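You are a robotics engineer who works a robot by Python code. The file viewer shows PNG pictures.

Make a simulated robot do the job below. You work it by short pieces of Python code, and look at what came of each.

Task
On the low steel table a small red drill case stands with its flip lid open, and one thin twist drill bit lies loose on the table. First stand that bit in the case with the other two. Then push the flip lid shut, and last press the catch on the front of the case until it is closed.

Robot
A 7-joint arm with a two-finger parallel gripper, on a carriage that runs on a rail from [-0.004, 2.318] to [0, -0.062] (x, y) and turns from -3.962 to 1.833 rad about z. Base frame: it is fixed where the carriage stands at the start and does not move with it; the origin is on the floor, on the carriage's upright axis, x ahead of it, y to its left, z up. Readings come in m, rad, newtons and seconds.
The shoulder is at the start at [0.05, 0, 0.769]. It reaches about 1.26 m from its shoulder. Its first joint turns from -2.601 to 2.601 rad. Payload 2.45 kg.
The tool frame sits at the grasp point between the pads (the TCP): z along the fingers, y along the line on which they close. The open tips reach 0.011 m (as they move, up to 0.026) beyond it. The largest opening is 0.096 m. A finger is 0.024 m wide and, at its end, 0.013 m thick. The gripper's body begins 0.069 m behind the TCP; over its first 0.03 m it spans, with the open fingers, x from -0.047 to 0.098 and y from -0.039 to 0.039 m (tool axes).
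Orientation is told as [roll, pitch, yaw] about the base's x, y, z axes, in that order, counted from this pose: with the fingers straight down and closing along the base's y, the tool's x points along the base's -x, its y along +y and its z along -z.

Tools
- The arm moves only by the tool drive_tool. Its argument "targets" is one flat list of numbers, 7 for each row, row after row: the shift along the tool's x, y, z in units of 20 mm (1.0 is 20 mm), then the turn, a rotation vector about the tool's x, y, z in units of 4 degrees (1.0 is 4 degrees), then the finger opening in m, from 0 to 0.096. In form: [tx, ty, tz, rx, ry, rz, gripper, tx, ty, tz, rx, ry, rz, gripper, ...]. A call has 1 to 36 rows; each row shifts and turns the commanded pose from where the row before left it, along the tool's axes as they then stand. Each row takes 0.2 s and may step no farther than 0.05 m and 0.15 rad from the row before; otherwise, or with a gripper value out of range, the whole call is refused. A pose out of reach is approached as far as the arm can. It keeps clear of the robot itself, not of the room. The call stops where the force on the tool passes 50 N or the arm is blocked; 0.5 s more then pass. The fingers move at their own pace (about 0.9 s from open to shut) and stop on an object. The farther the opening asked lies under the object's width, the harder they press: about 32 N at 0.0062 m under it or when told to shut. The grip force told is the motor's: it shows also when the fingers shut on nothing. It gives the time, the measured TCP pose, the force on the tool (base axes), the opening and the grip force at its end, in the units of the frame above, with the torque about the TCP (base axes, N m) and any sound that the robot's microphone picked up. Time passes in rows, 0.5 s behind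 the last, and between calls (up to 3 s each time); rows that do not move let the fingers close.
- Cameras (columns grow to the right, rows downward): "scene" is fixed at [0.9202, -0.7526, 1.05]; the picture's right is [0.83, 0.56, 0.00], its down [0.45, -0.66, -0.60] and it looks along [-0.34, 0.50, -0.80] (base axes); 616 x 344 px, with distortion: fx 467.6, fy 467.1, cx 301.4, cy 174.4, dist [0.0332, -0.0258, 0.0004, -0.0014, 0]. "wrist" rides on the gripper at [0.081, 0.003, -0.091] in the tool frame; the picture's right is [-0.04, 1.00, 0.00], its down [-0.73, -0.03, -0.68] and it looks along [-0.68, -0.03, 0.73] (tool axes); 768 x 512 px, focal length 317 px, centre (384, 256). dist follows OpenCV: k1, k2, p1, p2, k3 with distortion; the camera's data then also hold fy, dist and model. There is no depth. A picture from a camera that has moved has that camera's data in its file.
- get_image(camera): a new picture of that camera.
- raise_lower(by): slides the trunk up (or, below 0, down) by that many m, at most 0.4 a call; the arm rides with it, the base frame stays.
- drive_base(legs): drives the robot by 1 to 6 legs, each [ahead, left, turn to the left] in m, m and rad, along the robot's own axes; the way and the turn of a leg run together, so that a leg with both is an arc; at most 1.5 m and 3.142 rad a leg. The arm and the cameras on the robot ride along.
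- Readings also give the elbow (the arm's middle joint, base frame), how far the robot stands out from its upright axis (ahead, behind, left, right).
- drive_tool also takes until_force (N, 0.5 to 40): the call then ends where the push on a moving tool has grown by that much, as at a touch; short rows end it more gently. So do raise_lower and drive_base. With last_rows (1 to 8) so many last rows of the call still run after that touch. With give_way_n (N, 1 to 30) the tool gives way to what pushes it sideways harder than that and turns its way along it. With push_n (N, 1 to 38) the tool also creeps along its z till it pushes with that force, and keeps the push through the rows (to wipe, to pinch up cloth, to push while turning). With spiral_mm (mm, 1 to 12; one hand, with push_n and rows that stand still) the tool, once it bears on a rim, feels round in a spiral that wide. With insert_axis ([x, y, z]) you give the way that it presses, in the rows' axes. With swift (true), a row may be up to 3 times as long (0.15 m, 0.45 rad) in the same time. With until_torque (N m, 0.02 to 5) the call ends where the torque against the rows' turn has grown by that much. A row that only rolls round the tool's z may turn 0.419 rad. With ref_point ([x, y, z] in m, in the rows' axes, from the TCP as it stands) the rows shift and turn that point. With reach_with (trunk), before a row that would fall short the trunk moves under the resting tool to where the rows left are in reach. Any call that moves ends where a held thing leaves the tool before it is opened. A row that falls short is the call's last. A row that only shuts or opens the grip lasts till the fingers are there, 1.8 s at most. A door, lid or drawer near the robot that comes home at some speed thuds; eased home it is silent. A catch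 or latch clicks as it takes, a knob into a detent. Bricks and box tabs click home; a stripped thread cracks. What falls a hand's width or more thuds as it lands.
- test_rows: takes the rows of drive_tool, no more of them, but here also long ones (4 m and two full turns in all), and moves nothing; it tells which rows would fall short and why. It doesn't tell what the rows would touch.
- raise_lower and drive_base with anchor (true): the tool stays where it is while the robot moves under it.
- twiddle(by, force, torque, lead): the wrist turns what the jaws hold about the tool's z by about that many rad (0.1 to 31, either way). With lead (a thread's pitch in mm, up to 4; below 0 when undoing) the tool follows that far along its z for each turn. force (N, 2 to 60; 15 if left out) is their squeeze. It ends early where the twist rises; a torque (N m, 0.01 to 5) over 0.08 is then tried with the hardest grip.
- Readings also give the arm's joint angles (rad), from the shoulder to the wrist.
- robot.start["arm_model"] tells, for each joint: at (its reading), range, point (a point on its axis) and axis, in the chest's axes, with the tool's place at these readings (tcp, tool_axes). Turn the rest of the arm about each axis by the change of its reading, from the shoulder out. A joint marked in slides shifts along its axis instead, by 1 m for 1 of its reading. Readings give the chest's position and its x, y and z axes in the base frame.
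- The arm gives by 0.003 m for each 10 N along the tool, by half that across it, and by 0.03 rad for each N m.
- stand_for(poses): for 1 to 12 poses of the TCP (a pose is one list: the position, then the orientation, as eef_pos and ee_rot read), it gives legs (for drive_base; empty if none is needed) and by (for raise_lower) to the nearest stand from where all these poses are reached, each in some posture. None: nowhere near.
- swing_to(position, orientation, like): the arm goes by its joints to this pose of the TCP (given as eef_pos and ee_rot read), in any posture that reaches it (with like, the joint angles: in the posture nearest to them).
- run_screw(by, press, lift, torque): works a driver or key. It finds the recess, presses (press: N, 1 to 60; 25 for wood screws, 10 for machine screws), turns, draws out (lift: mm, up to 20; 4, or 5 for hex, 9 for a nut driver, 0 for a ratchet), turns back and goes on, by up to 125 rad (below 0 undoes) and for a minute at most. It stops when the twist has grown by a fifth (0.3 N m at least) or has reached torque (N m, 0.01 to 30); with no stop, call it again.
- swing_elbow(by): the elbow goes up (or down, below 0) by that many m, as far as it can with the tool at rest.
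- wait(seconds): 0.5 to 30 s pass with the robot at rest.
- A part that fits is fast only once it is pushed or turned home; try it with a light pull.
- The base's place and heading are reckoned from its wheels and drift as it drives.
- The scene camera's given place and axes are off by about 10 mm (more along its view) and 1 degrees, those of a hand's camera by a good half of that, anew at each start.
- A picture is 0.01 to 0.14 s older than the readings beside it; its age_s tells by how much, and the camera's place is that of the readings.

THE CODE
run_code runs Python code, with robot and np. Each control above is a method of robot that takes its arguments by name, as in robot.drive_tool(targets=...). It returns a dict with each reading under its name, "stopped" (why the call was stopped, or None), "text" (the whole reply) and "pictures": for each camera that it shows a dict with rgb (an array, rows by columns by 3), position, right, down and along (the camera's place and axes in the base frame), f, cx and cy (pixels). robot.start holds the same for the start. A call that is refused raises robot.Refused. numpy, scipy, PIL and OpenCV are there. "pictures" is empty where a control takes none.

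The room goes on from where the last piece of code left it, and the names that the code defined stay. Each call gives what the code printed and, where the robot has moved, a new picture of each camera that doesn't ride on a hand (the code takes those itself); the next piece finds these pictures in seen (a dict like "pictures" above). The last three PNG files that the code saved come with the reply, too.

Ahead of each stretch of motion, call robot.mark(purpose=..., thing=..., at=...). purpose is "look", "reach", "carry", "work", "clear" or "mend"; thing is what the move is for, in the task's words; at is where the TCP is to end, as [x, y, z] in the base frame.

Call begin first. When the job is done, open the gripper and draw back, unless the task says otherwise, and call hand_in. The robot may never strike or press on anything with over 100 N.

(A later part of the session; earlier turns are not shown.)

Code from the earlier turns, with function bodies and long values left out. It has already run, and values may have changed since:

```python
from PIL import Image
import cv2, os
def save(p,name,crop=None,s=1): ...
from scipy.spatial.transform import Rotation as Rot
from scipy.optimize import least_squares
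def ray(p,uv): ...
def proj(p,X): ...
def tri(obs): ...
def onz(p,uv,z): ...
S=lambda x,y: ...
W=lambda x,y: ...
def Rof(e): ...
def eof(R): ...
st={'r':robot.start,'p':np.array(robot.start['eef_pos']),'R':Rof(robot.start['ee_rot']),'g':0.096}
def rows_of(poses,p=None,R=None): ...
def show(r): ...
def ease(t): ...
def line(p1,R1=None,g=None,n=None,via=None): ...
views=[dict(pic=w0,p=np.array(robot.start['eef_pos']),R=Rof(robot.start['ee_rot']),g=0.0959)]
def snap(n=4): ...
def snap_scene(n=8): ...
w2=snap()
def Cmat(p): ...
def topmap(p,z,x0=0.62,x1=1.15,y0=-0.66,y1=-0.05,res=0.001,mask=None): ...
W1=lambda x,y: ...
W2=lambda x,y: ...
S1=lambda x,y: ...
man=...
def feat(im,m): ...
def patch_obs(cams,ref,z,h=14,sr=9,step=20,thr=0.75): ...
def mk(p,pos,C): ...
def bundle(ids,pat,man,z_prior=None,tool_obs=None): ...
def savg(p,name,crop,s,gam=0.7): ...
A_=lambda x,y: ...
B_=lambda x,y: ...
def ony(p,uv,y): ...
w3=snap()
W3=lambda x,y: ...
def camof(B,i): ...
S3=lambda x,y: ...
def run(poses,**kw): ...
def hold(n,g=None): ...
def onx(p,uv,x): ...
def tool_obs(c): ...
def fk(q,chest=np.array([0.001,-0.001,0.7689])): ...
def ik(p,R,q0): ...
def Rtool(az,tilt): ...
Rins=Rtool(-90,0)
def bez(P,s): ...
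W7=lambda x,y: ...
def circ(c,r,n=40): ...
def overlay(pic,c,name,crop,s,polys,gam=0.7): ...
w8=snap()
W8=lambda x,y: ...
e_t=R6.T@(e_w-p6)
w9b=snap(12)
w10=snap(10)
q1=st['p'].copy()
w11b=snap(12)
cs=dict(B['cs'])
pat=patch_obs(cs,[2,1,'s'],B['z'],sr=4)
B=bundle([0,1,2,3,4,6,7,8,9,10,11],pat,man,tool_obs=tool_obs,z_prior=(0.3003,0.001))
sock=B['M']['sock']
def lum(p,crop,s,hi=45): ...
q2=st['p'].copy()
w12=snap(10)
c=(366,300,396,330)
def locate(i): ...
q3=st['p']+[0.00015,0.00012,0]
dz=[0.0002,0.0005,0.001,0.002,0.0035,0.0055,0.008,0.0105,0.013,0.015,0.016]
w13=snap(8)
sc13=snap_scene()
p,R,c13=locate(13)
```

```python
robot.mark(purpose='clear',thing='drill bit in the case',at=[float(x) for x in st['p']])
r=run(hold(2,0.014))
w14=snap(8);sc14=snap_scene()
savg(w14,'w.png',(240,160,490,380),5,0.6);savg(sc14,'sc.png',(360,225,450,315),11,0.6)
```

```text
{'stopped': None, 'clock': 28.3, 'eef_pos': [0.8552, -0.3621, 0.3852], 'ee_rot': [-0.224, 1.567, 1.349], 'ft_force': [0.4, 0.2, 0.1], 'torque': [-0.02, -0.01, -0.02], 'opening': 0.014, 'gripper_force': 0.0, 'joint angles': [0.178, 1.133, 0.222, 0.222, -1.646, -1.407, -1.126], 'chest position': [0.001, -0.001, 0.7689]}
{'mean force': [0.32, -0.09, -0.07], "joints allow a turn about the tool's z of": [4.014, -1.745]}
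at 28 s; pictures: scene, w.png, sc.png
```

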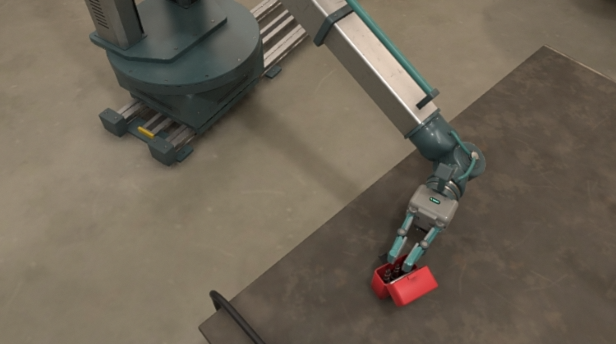

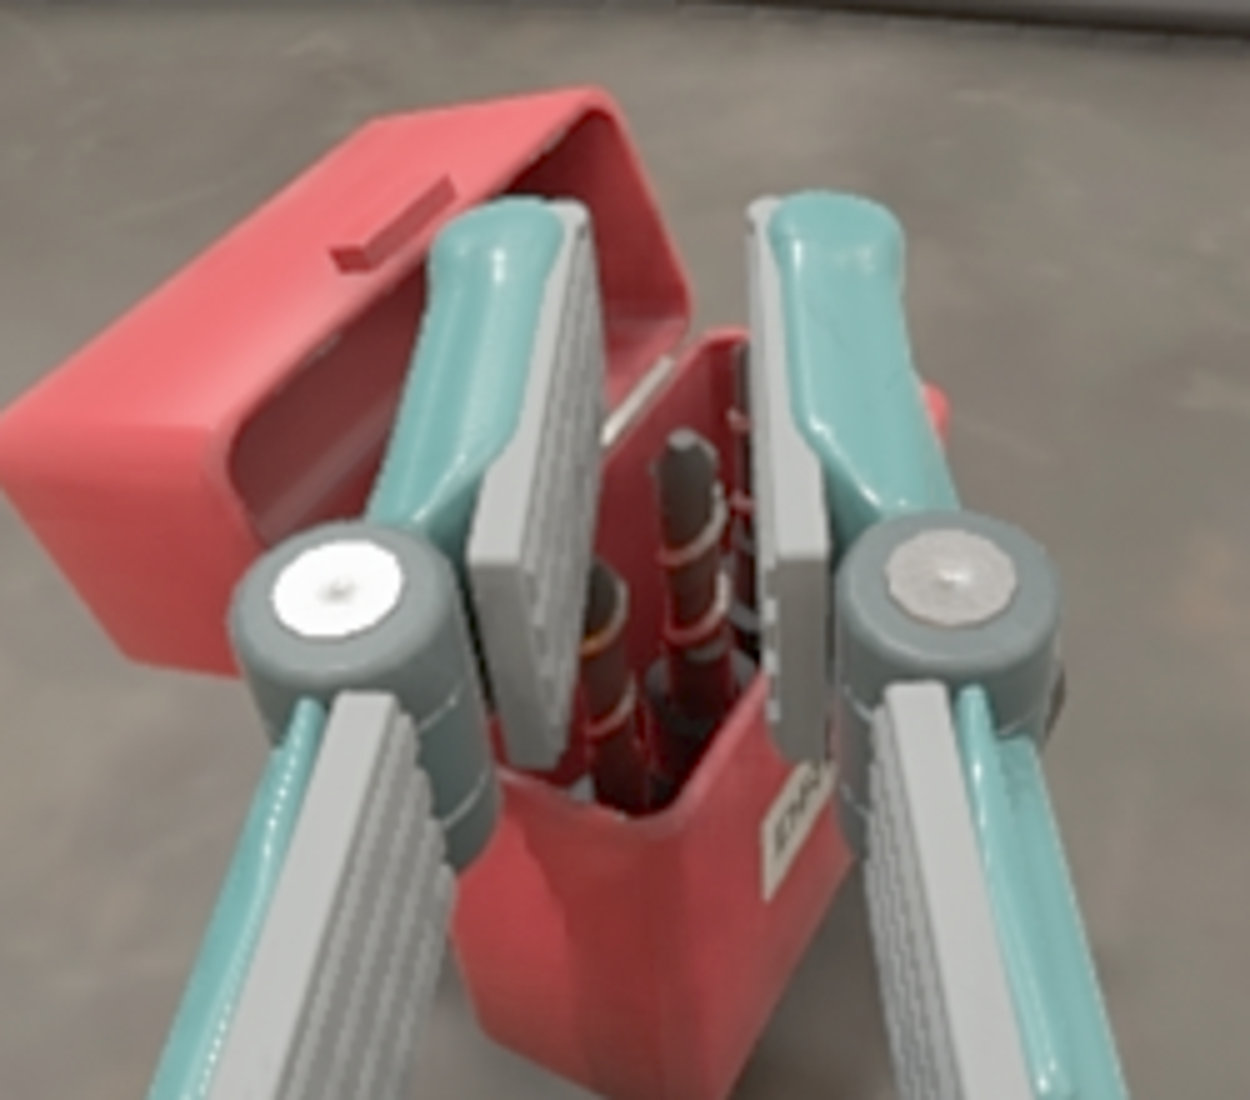

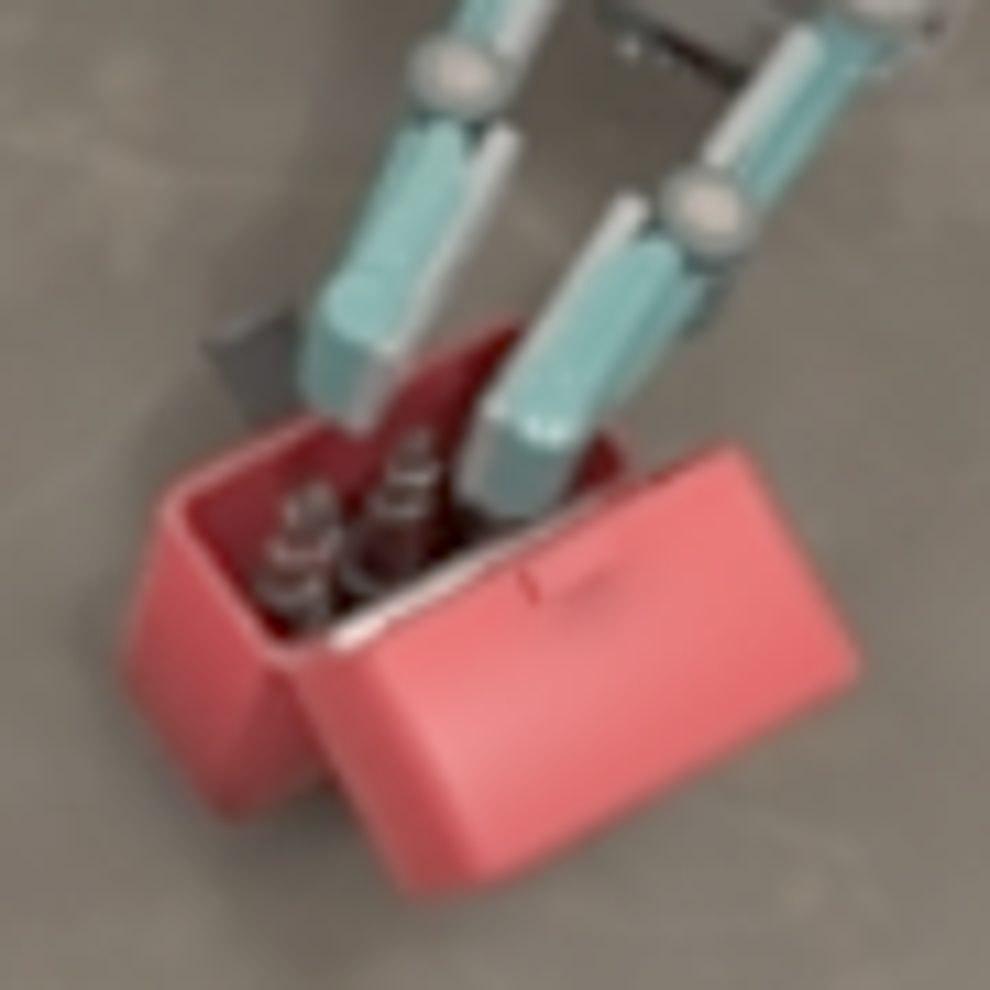

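```python
p14,R14,c14=locate(14)
print('bit tip',ony(c14,(376.4,247.6),sock[1]),tri([(c14,(376.4,247.6)),(B['cs']['s'],(360+418/11,225+438/11))]))
W14=lambda x,y:(240+x/5,160+y/5);W3b=lambda x,y:(430+x/5,240+y/5)
M=B['M'];uu=M['hingeR']-M['hingeL'];print(np.degrees(np.arctan2(uu[1],uu[0])))
ang=np.radians(63.0);U=np.array([np.cos(ang),np.sin(ang),0]);V=np.array([U[1],-U[0],0]);Z=np.array([0,0,1.])
O=np.array([sock[0],sock[1],B['z']])
toc=lambda X:(np.array([U,V,Z])@(X-O)*1000).round(1)
frc=lambda P:O+np.array(P)@np.array([U,V,Z])/1000
for k in M: print(k,toc(M[k]))
cs=B['cs']
print('catch outer L',toc(tri([(cs[1],W1(885,322)),(cs[2],W2(815,232)),(cs[3],W3b(645,307))])[0]))
print('catch outer R',toc(tri([(cs[1],W1(997,368)),(cs[2],W2(927,285)),(cs[3],W3b(777,352))])[0]))
print('hook top L',toc(tri([(cs[2],W2(822,255)),(cs[3],W3b(657,352))])[0]))
print('nub near',toc(tri([(c14,W14(355,248)),(cs[2],W2(645,905))])[0]),toc(tri([(c14,W14(330,250)),(cs[2],W2(648,922))])[0]))
def box(a,b):
    P=np.array([[x,y,z] for x in (a[0],b[0]) for y in (a[1],b[1]) for z in (a[2],b[2])],float)
    return [P[[0,1,3,2,0,4,5,7,6,4]],P[[1,5]],P[[3,7]],P[[2,6]]]
def rotu(P,c,deg):
    a=np.radians(deg);P=np.array(P,float);d=P[...,1:]-c
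    P[...,1]=c[0]+d[...,0]*np.cos(a)+d[...,1]*np.sin(a);P[...,2]=c[1]-d[...,0]*np.sin(a)+d[...,1]*np.cos(a);return P
G=dict(w=33.3,d=15.3,h=59,lh=28.5,hv=16,hz=59.3,cv=-17,cz=45.5,cl=21)
def model(lid,cat):
    L=box([-G['w'],-G['d'],0],[G['w'],G['d'],G['h']])
    L+=[rotu(P,(G['hv'],G['hz']),lid) for P in box([-G['w'],-G['d'],G['h']+.3],[G['w'],G['d'],G['h']+G['lh']])+box([-7.5,-G['d']-2.5,G['h']+1.5],[7.5,-G['d'],G['h']+4])]
    L+=[rotu(P,(G['cv'],G['cz']),-cat) for P in box([-8,G['cv']-2.5,G['cz']],[8,G['cv']-.5,G['cz']+G['cl']])]
    return [frc(P) for P in L]
overlay(w14,c14,'a.png',(230,160,490,410),4,model(110,85));overlay(w3,cs[3],'b.png',(390,240,610,480),4,model(110,85));overlay(w2,cs[2],'c.png',(390,150,540,320),6,model(110,85))
```

```text
bit tip [ 0.855  -0.3828  0.3735] (array([ 0.8546, -0.3825,  0.3738]), array([0.0003, 0.0003]))
63.09776799731366
sock [ 0.   0.  34.7]
ltip [-17.7  -0.7  71.1]
rtip [17.9 -0.2 71.9]
hingeL [-24.1  15.4  60.1]
hingeR [23.8 15.3 59.8]
hookL [ -8.8 -37.   50.2]
hookR [  7.6 -38.2  50.6]
chL [ -8.6 -17.   45.8]
chR [  8.1 -17.4  47. ]
labTL [-15.9 -15.7  40.3]
labBL [-17.8 -17.1  28. ]
labTR [ 16.6 -16.7  41.6]
nubL [-8.4 30.1 91.9]
btip [-88.3 -25.2   2.7]
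bend [-57.3  35.3   6.7]
catch outer L [ -7.4 -38.5  45.8]
catch outer R [  8.4 -38.6  45.5]
hook top L [ -7.8 -38.2  50.3]
nub near [ 6.8 29.  89.8] [ 8.4 30.7 90.2]
at 28 s; pictures: a.png, b.png, c.png
```

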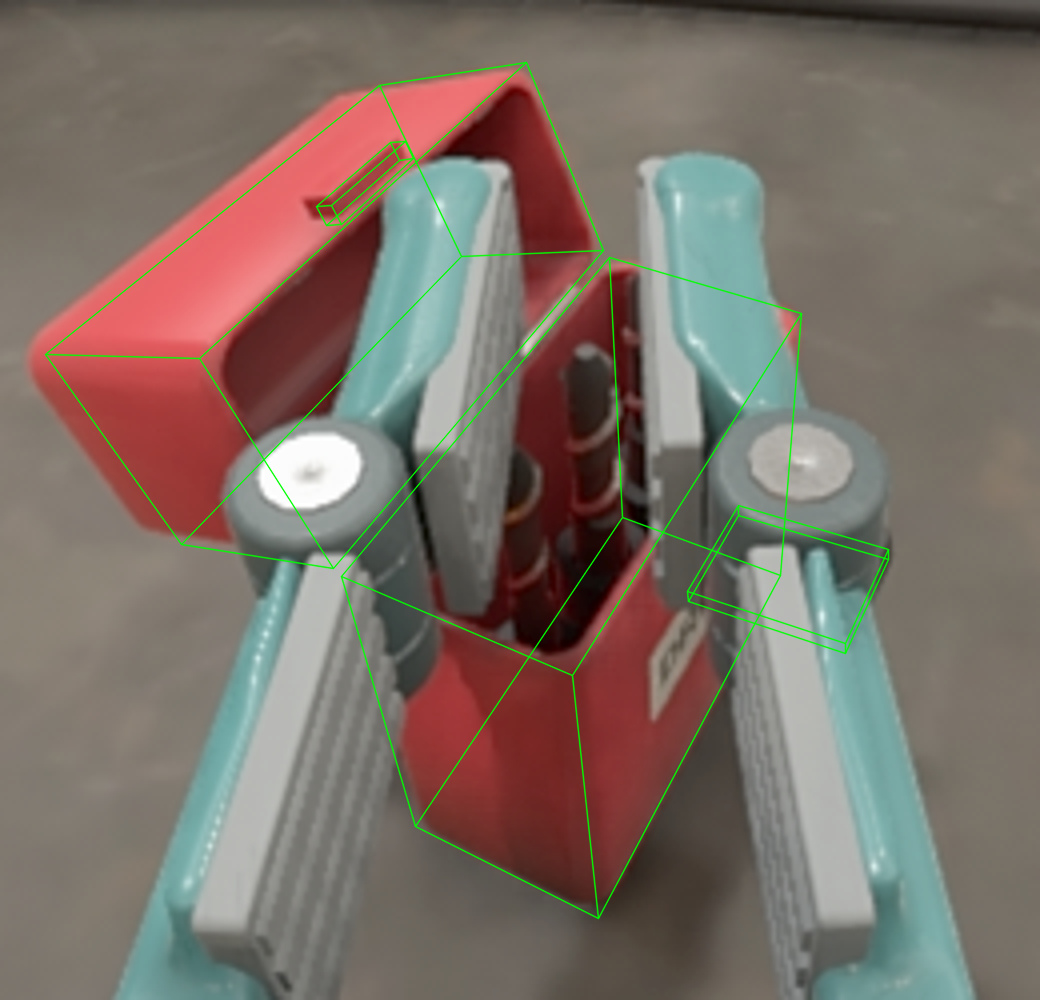

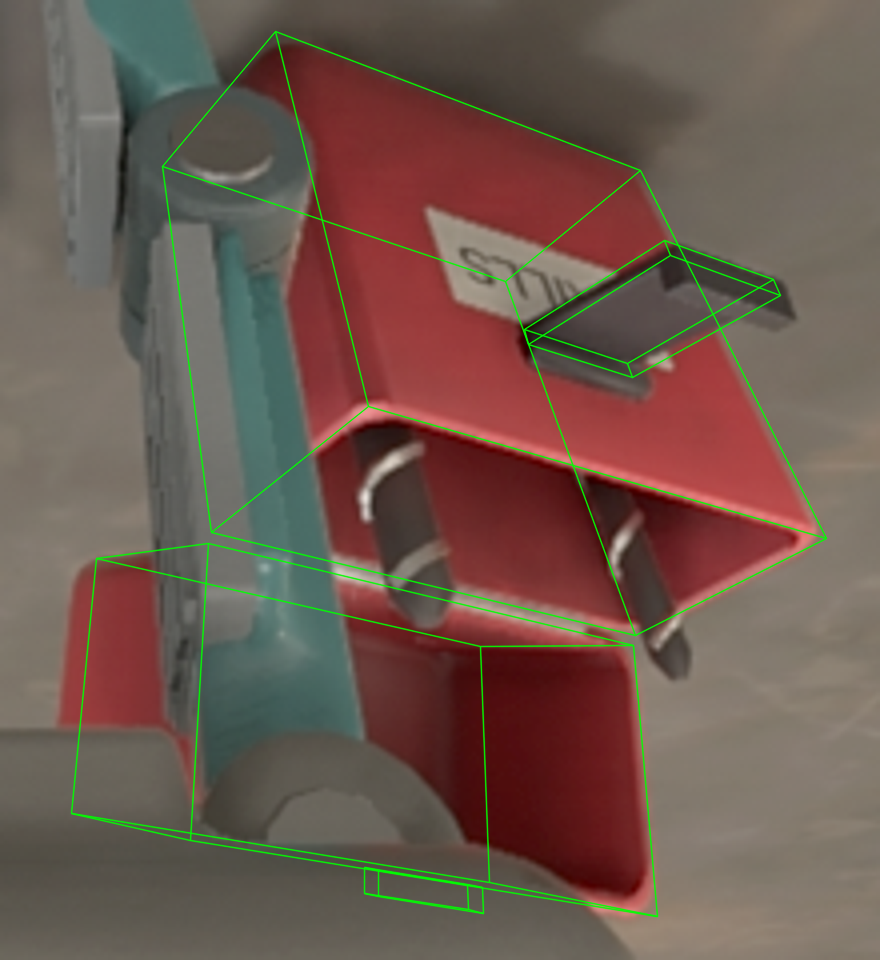

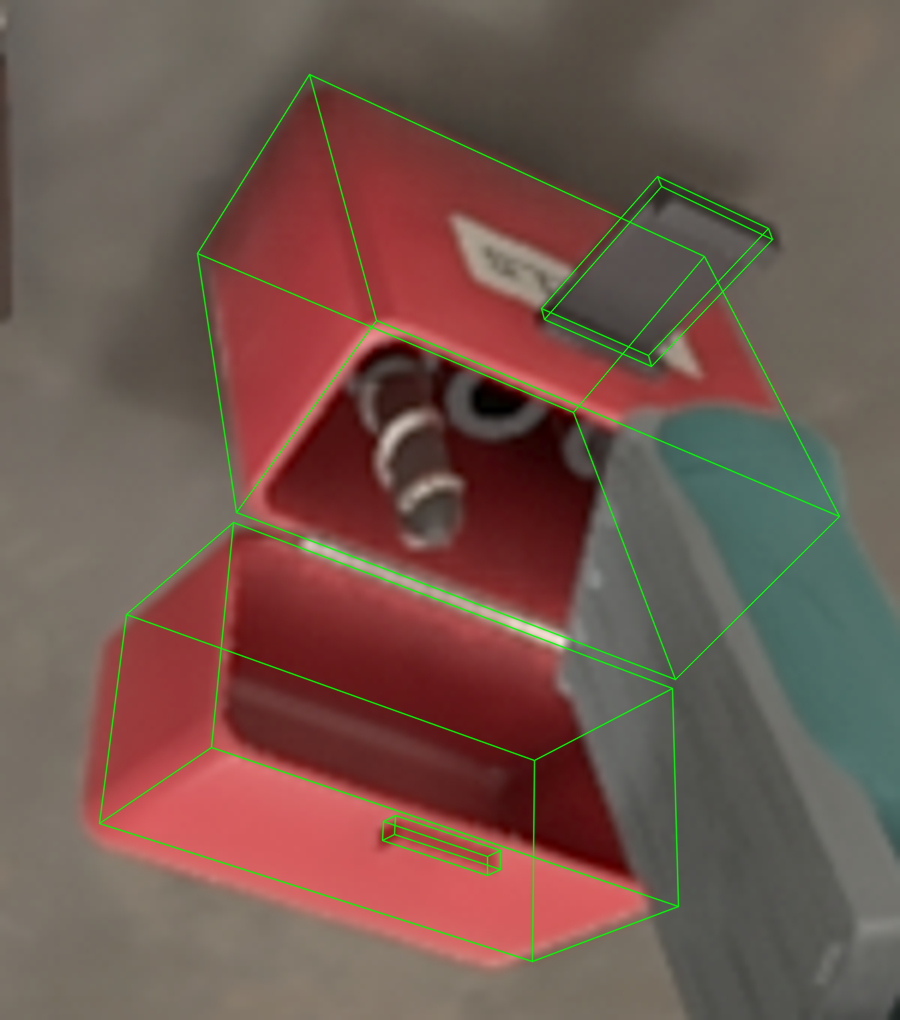

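```python
G.update(lh=35,hv=15.5,hz=59.5,cz=46,cl=21.5)
overlay(w14,c14,'a.png',(230,160,490,410),4,model(110,85));overlay(sc14,cs['s'],'b.png',(360,235,450,315),11,model(110,85))
def ext(g): return 0.011+np.sqrt(0.05**2-((g-0.024)/2)**2)-np.sqrt(0.05**2-0.036**2)
def hand_pts(g):
    e=ext(g);y=g/2+0.001;P={}
    gr=lambda a,b,n:np.stack(np.meshgrid(*[np.linspace(a[i],b[i],n[i]) for i in range(3)]),-1).reshape(-1,3)
    for s,nm in ((1,'front'),(-1,'back')):
        d=gr([-.012,y,e-.043],[.012,y+.014,e],[9,6,22]);k=gr([-.015,y+.004,e-.054],[.015,y+.021,e-.036],[5,4,5])
        l=np.vstack([gr([-.013,y+.004+t*(.016-y-.004),e-.05-t*(e+.019)],[.013,y+.018+t*(.016-y-.004),e-.05-t*(e+.019)],[4,3,1]) for t in np.linspace(0,1,8)])
        P[nm]=np.vstack([d,k,l])*[1,s,1]
    P['body']=gr([-.048,-.039,-.11],[.1,.039,-.069],[15,9,3])
    return P
def dbox(P,a,b):
    a,b=np.array(a),np.array(b);q=np.maximum(a-P,P-b);return (np.linalg.norm(np.maximum(q,0),axis=1)+np.minimum(q.max(1),0)).min()
def clear(p,R,g,lid,cat):
    out={}
    for nm,P in hand_pts(g).items():
        C=((p+P@R.T)-O)@np.array([U,V,Z]).T*1000
        out[nm]=np.round([dbox(C,[-G['w'],-G['d'],0],[G['w'],G['d'],G['h']]),dbox(C,[-21,-3,0],[21,3,73]),dbox(rotu(C,(G['hv'],G['hz']),-lid),[-G['w'],-G['d'],59],[G['w'],G['d'],59+G['lh']]),dbox(rotu(C,(G['cv'],G['cz']),cat),[-8,-19.5,45],[8,-15.5,67.5]),C[:,2].min()],1)
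    return out
AZ=np.degrees(ang)-180;TI=27;Rs=Rtool(AZ,TI)
c0=toc(st['p']);print(c0)
ctrl=[st['p'],frc(c0+[2,-2,20]),frc([85,-25,108]),frc([100,-10,50]),frc([55,-8,32.5])];N=16;path=[];g=0.014
q=np.array(st['r']['joint angles'])
for i in range(1,N+1):
    s=ease(i/N);a=ease(np.clip((i-4)/(N-5),0,1));p=bez(ctrl,s);R=Rtool(-90+(AZ+90)*a,TI*a)
    if i>=9: g=0.096
    path.append((p,R,g));q=ik(p,R,q);c=clear(p,R,g,110,85);c2=clear(p,R,0.096,110,85)
    print(i,toc(p),c['back'],c['front'].min(),c['body'].min(),'if open',c2['back'].min(),q.round(2))
print(robot.test_rows(targets=rows_of(path))['text'])
```

```text
[ 19.4 -10.   85. ]
1 [ 19.5 -10.1  85.8] [11.8  0.8 -1.1 32.1 70.8] 2.5 37.8 if open -1.4 [ 0.18  1.13  0.22  0.22 -1.65 -1.41 -1.13]
2 [ 20.2 -10.4  87.9] [13.9  2.9 -0.1 33.9 72.9] 3.9 39.9 if open -0.6 [ 0.18  1.13  0.22  0.22 -1.65 -1.41 -1.13]
3 [ 22.4 -11.   90.9] [17.3  5.9  1.5 36.7 75.9] 6.8 42.9 if open 1.6 [ 0.17  1.14  0.22  0.22 -1.64 -1.41 -1.13]
4 [ 27.2 -12.1  94. ] [21.6  9.   3.6 40.  79. ] 10.1 46.0 if open 6.3 [ 0.17  1.14  0.22  0.22 -1.64 -1.42 -1.14]
5 [ 34.8 -13.5  96.2] [24.9 11.   5.7 42.7 81.3] 12.5 48.8 if open 13.6 [ 0.16  1.15  0.22  0.22 -1.62 -1.43 -1.14]
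6 [ 45.  -14.9  96.1] [24.2 11.   7.3 44.  81.5] 13.2 50.7 if open 22.7 [ 0.14  1.16  0.22  0.22 -1.58 -1.46 -1.16]
7 [ 56.3 -15.8  93. ] [20.2 16.4 11.2 45.6 78.9] 15.3 50.8 if open 31.9 [ 0.13  1.17  0.23  0.23 -1.52 -1.49 -1.17]
8 [ 66.9 -16.   86.6] [18.1 25.2 18.9 47.9 71.1] 14.4 48.5 if open 38.9 [ 0.12  1.18  0.23  0.23 -1.44 -1.53 -1.18]
9 [ 74.7 -15.3  77.4] [50.1 64.4 41.8 88.9 63.4] 49.5 44.2 if open 41.8 [ 0.12  1.19  0.24  0.24 -1.35 -1.58 -1.18]
10 [ 78.5 -13.8  66.6] [49.2 63.7 41.5 88.8 52.1] 51.0 38.7 if open 41.5 [ 0.12  1.2   0.25  0.25 -1.27 -1.61 -1.17]
11 [ 78. -12.  56.] [44.1 60.9 37.2 84.4 41. ] 41.0 33.2 if open 37.2 [ 0.13  1.21  0.25  0.25 -1.19 -1.64 -1.16]
12 [ 73.8 -10.4  46.8] [38.5 55.8 29.8 78.5 31.5] 31.5 28.6 if open 29.8 [ 0.14  1.21  0.26  0.26 -1.12 -1.65 -1.15]
13 [67.6 -9.1 39.9] [32.8 50.2 21.5 73.  24.4] 24.4 25.3 if open 21.5 [ 0.15  1.22  0.26  0.26 -1.07 -1.66 -1.13]
14 [61.3 -8.4 35.5] [28.7 45.6 14.9 68.8 19.9] 19.9 23.3 if open 14.9 [ 0.16  1.22  0.26  0.26 -1.03 -1.67 -1.12]
15 [56.7 -8.1 33.2] [26.9 43.1 12.2 66.4 17.5] 17.5 21.8 if open 12.2 [ 0.17  1.22  0.26  0.26 -1.02 -1.66 -1.12]
16 [55.  -8.  32.5] [26.5 42.4 11.7 65.6 16.8] 16.8 21.1 if open 11.7 [ 0.17  1.22  0.26  0.26 -1.03 -1.66 -1.12]
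every row is in reach
at 28 s; pictures: scene, a.png, b.png
```

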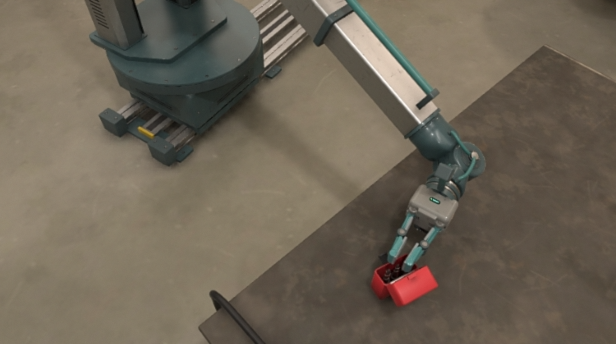

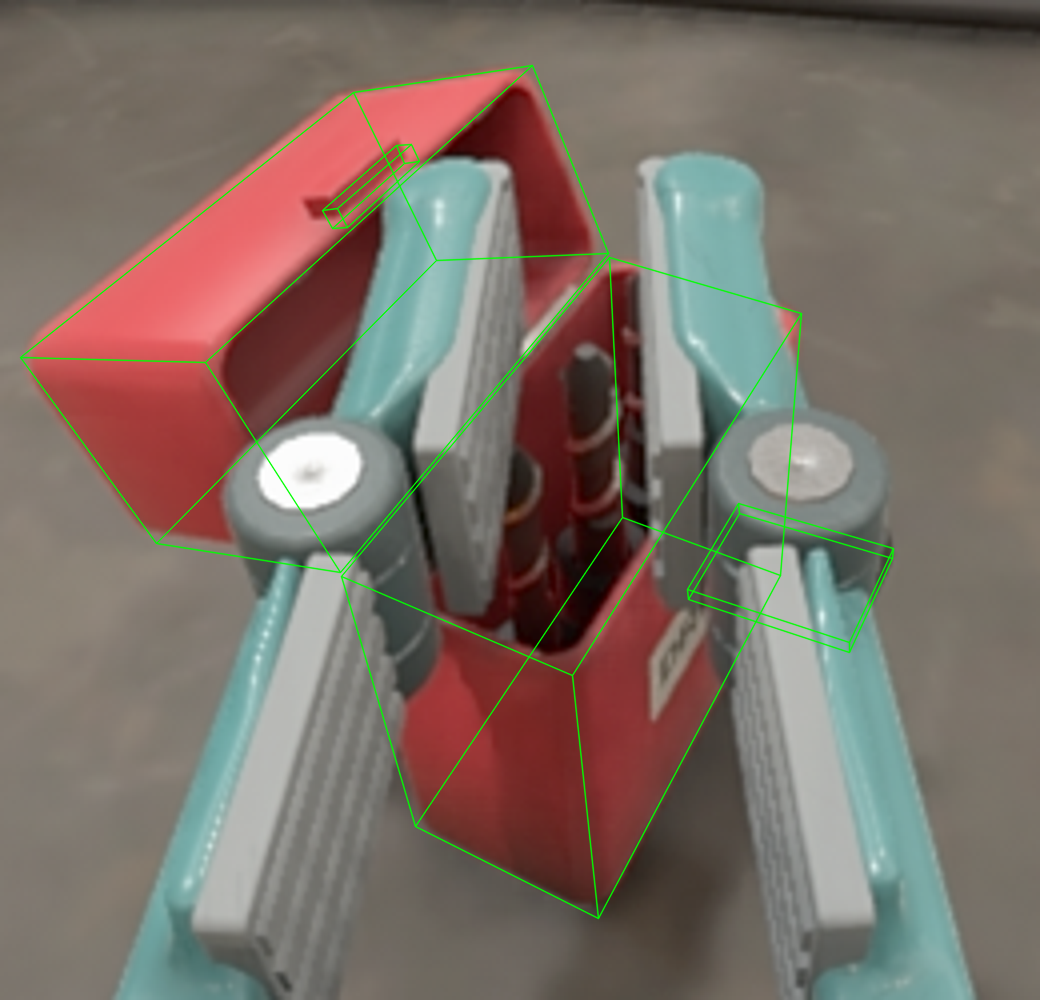

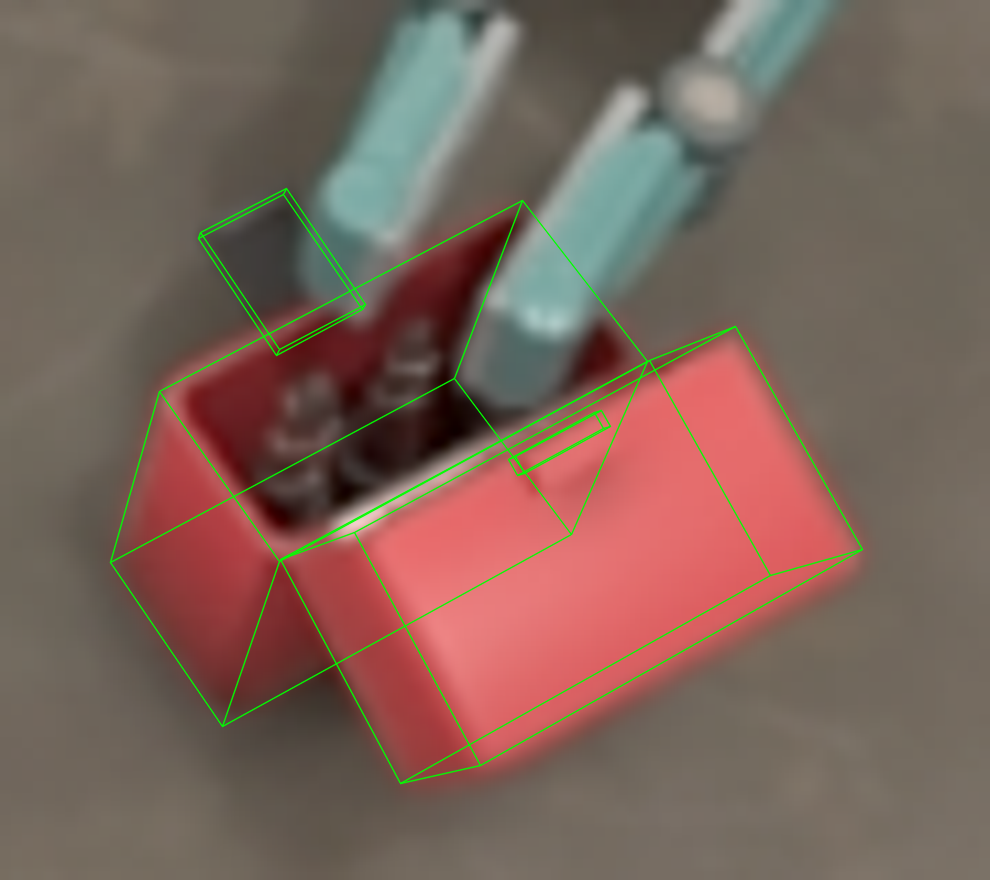

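```python
G.update(lh=36)
ctrl=[st['p'],frc(c0+[0,-10,16]),frc([85,-28,108]),frc([100,-10,50]),frc([57,-8,32.5])];N=16;path=[]
for i in range(1,N+1):
    s=ease(i/N);a=ease(np.clip((i-4)/(N-5),0,1))
    path.append((bez(ctrl,s),Rtool(-90+(AZ+90)*a,TI*a),0.096 if i>=9 else 0.014))
robot.mark(purpose='reach',thing='flip lid',at=[float(x) for x in frc([36,-8,31.5])])
r=run(path)
w15=snap(6);sc15=snap_scene()
p15,R15,c15=locate(15);print(toc(p15))
savg(w15,'w.png',(190,140,580,400),3,0.7)
overlay(w15,c15,'a.png',(220,140,520,380),4,model(110,85));savg(sc15,'sc.png',(350,190,490,320),7,0.7)
```

```text
{'stopped': None, 'clock': 31.9, 'eef_pos': [0.8735, -0.3271, 0.3327], 'ee_rot': [0.003, 1.099, 1.104], 'ft_force': [-0.1, 0.3, 0.6], 'torque': [0.02, -0.01, 0.01], 'opening': 0.096, 'gripper_force': 0.0, 'joint angles': [0.169, 1.22, 0.262, 0.262, -1.025, -1.662, -1.124], 'chest position': [0.001, -0.001, 0.7689]}
{"joints allow a turn about the tool's z of": [4.014, -1.745]}
[58.2 -7.8 32.6]
at 32 s; pictures: scene, w.png, a.png, sc.png
```

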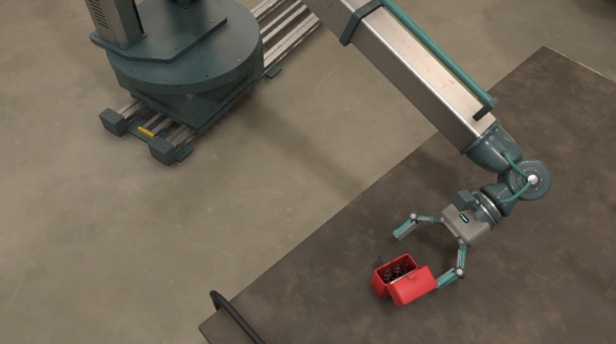

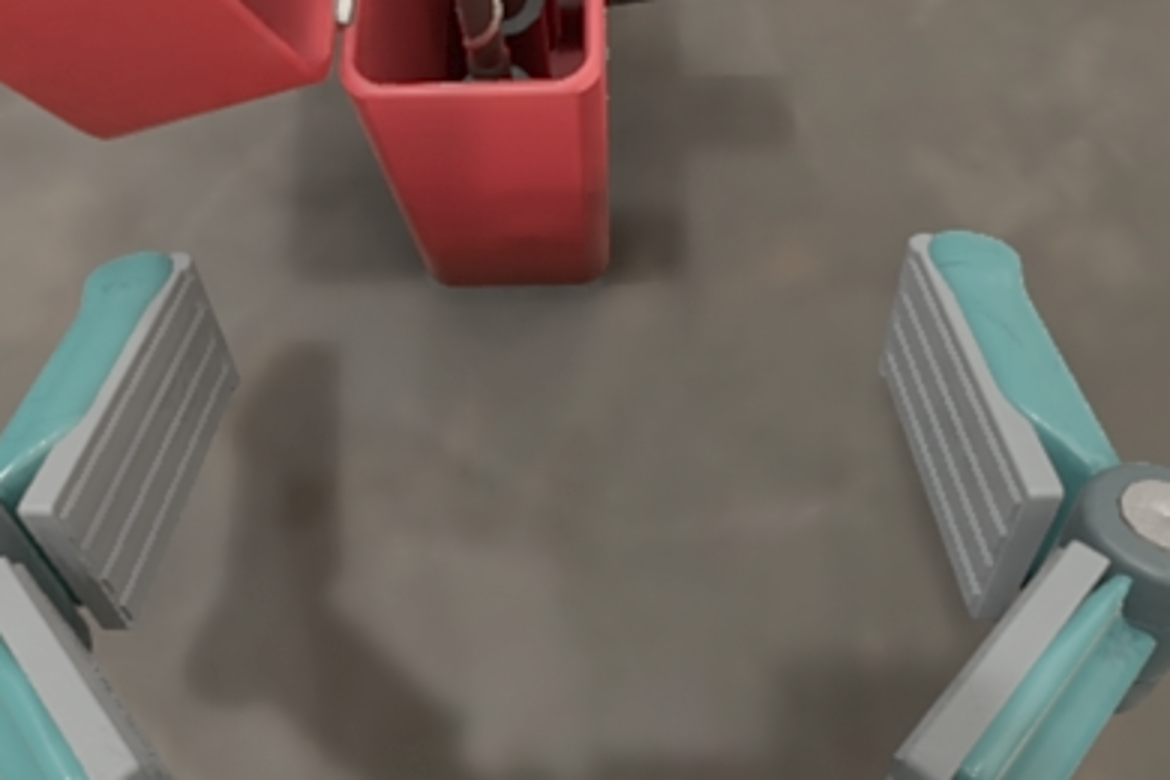

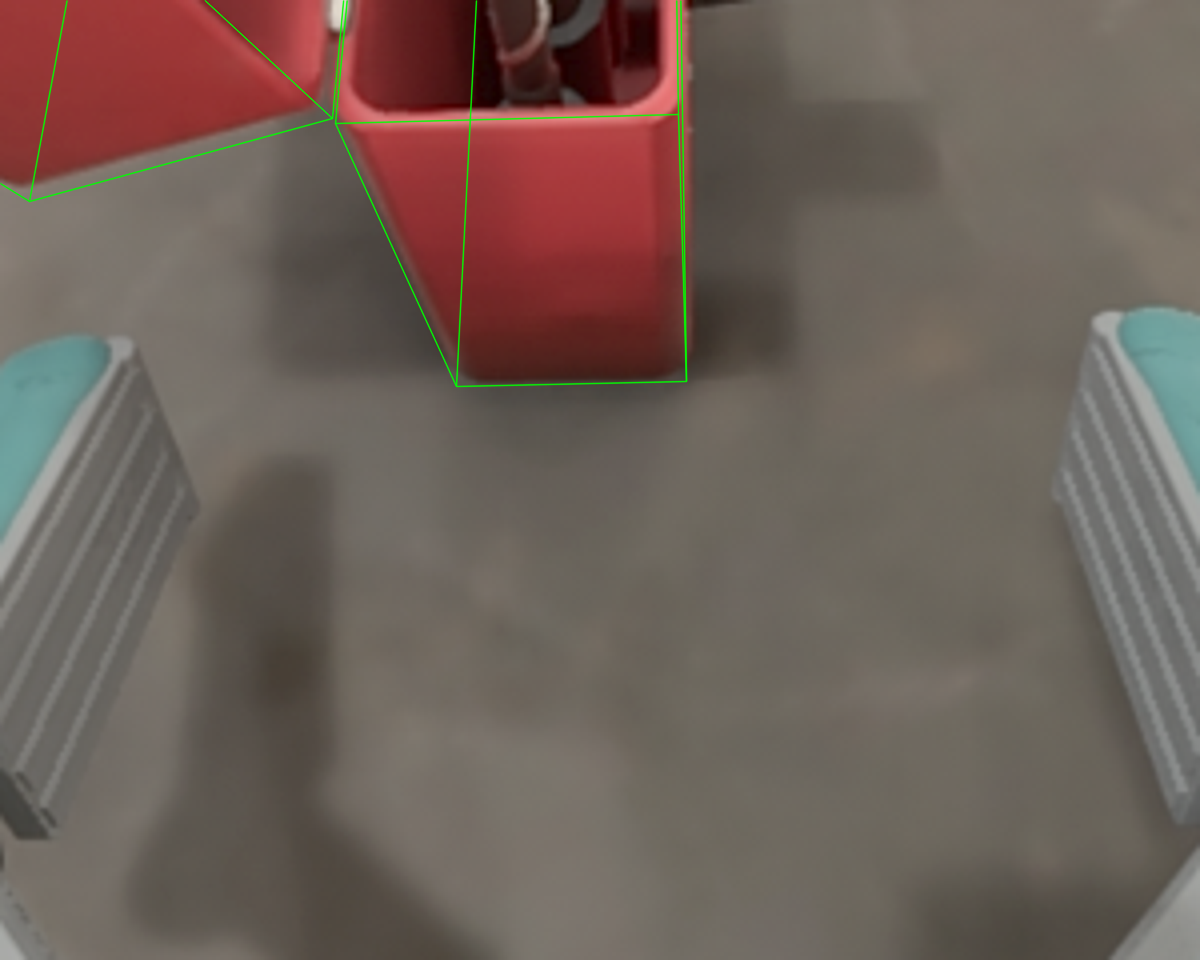

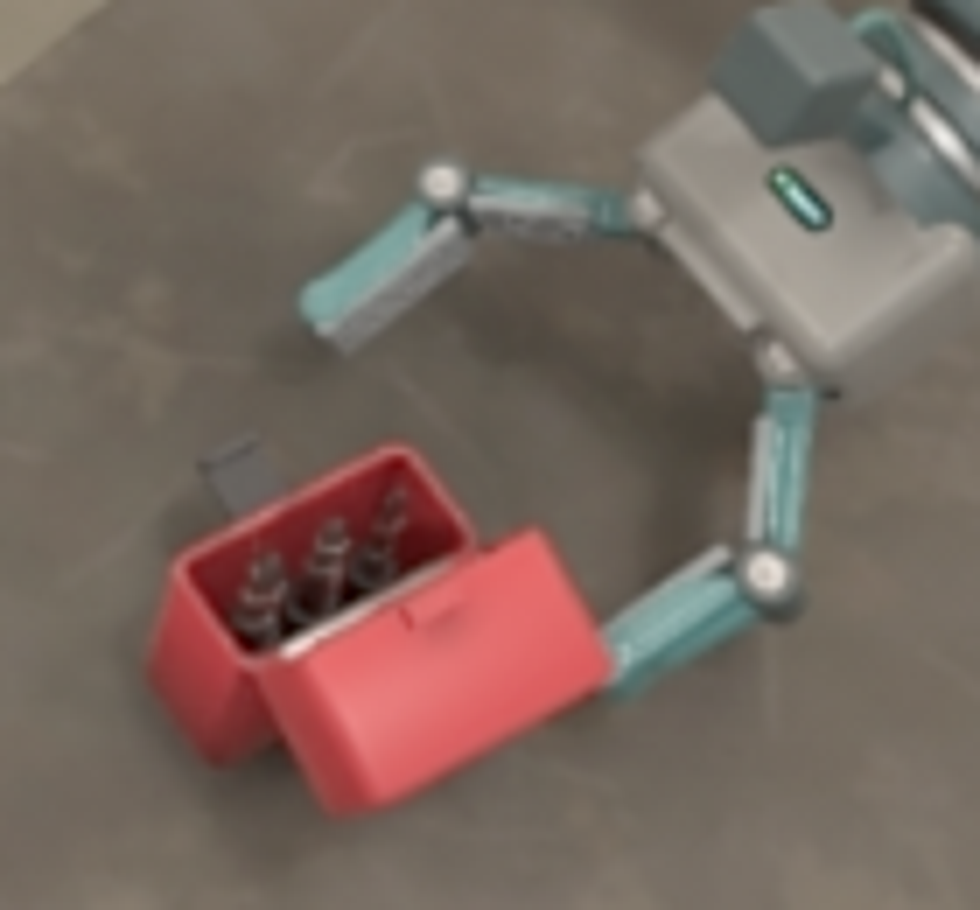

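```python
savg(w15,'w.png',(160,0,500,250),4,0.7)
savg(sc15,'sc.png',(365,245,430,295),16,0.6)
for uu in (-18,0,18): print(proj(c15,frc([uu,0,73])),(proj(c15,frc([uu,0,73]))-[160,0])*4,(proj(cs['s'],frc([uu,0,73]))-[365,245])*16)
```

```text
[[345.594   29.4092]] [[742.3759 117.6369]] [[383.2609 401.2227]]
[[343.8103  65.1828]] [[735.2411 260.7311]] [[530.1411 323.2538]]
[[341.8179 105.1406]] [[727.2717 420.5623]] [[674.961  246.4377]]
at 32 s; pictures: w.png, sc.png
```

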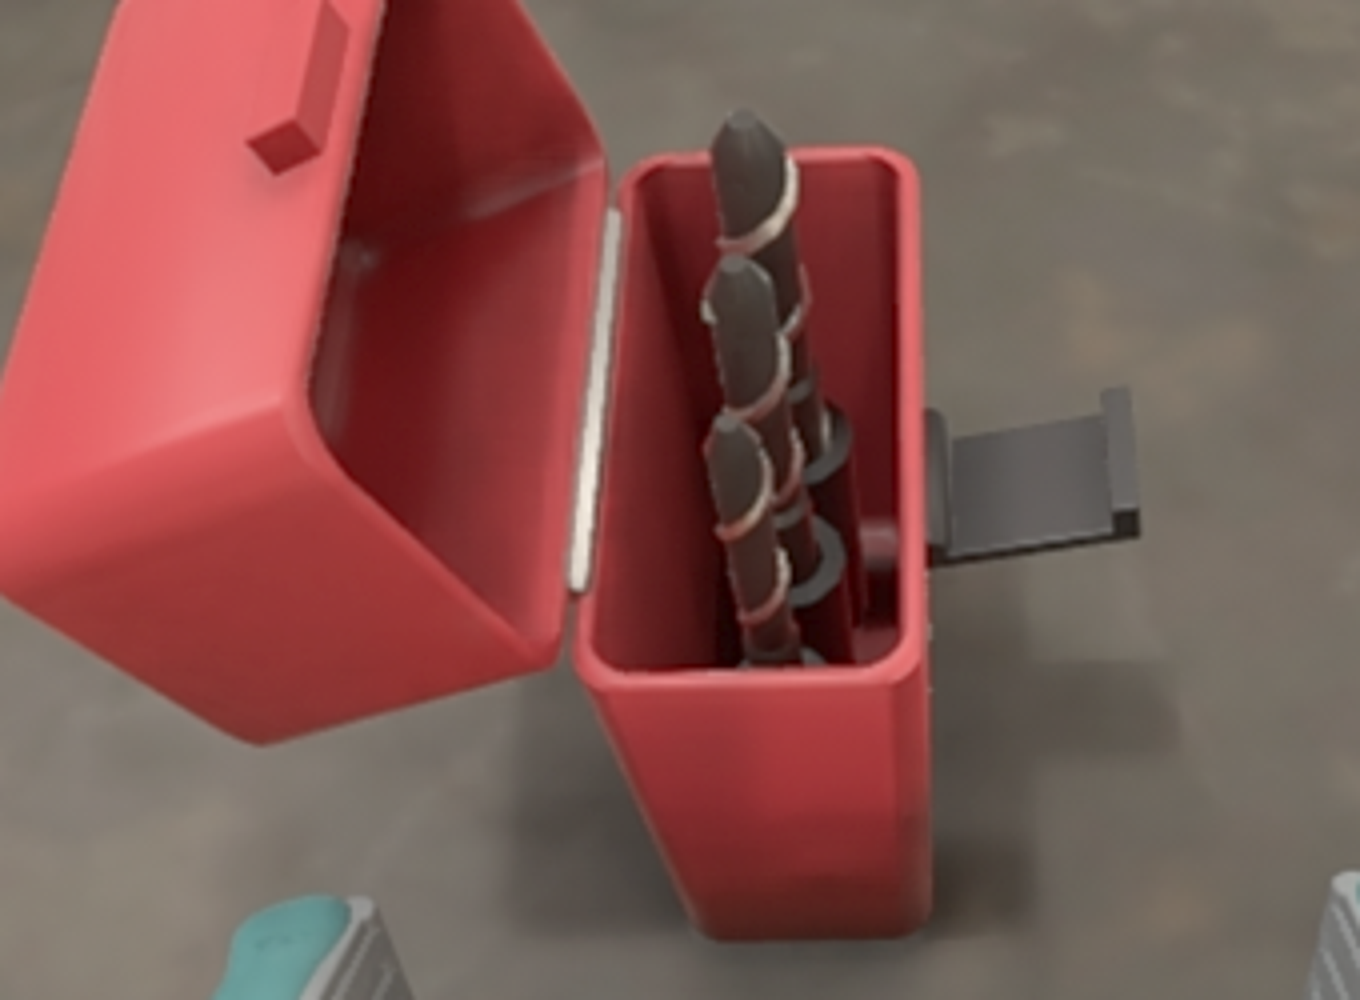

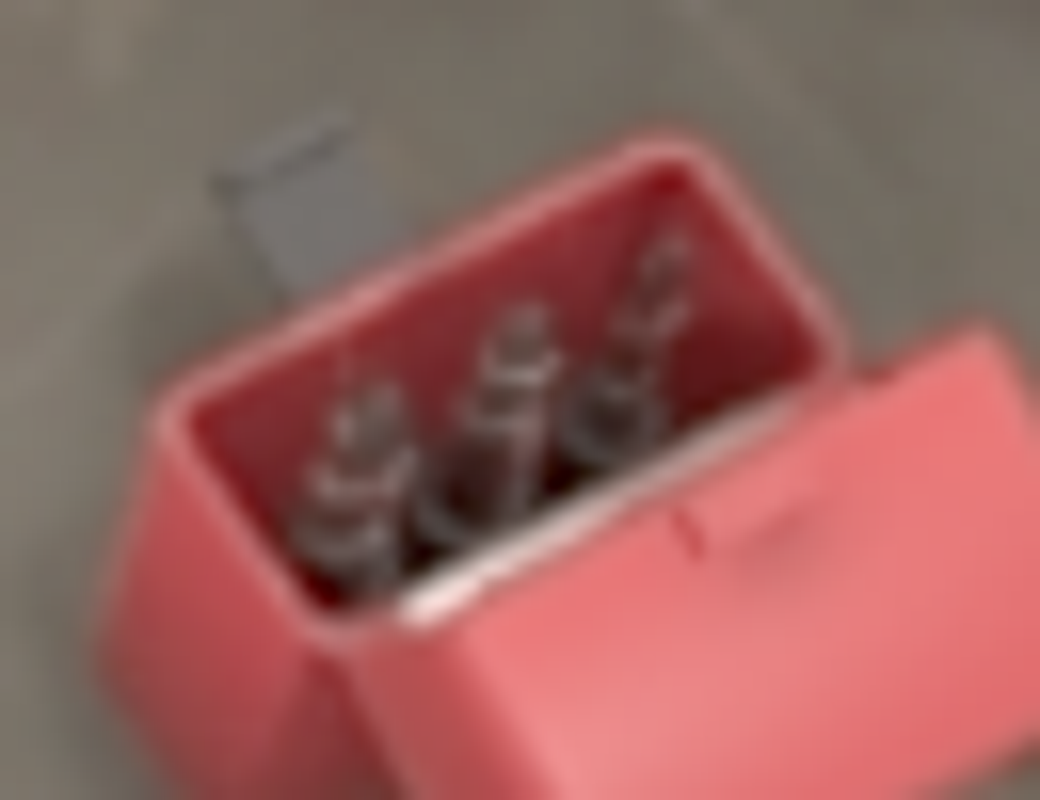

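```python
def lidpose(th,rho=26):
    a=np.radians(th);return frc([35,15.5+rho*np.sin(a)-49,59.5+rho*np.cos(a)-11.9])
path=[(frc(c),Rs,0.096) for c in ([54,-8,32.2],[48,-8,31.8],[41,-8,31.6],[36.5,-8,32.5],[35,-8,35],[35,-7.8,38.5],[35,-7.6,43])]+[(lidpose(t),Rs,0.096) for t in (90,81,75)]
robot.mark(purpose='work',thing='flip lid',at=[float(x) for x in lidpose(0)])
r=run(path)
def look(lid=None,cat=85,crop=(160,0,580,330),s=3):
    w=snap(4);sc=snap_scene(4);i=len(views)-1
    try: p,R,c=locate(i)
    except Exception as e: print(e);p,R,c=views[i]['p'],views[i]['R'],camof(B,i)
    print('view',i,'tcp',toc(p),'cmd',toc(st['p']))
    savg(w,'w.png',crop,s,0.7)
    if lid is not None: overlay(w,c,'a.png',crop,s,model(lid,cat))
    savg(sc,'sc.png',(345,200,475,320),7,0.7)
    return w,sc,c
w16,sc16,c16=look(75)
```

```text
{'stopped': None, 'clock': 34.4, 'eef_pos': [0.8643, -0.3474, 0.3542], 'ee_rot': [0.002, 1.099, 1.106], 'ft_force': [0.9, -0.4, -0.6], 'torque': [0.01, 0.02, -0.02], 'opening': 0.096, 'gripper_force': 0.1, 'joint angles': [0.192, 1.239, 0.255, 0.255, -1.035, -1.651, -1.152], 'chest position': [0.001, -0.001, 0.7689]}
{"joints allow a turn about the tool's z of": [4.014, -1.745]}
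view 16 tcp [35.1 -8.1 54.2] cmd [35.  -8.4 54.3]
at 34 s; pictures: scene, w.png, a.png, sc.png
```

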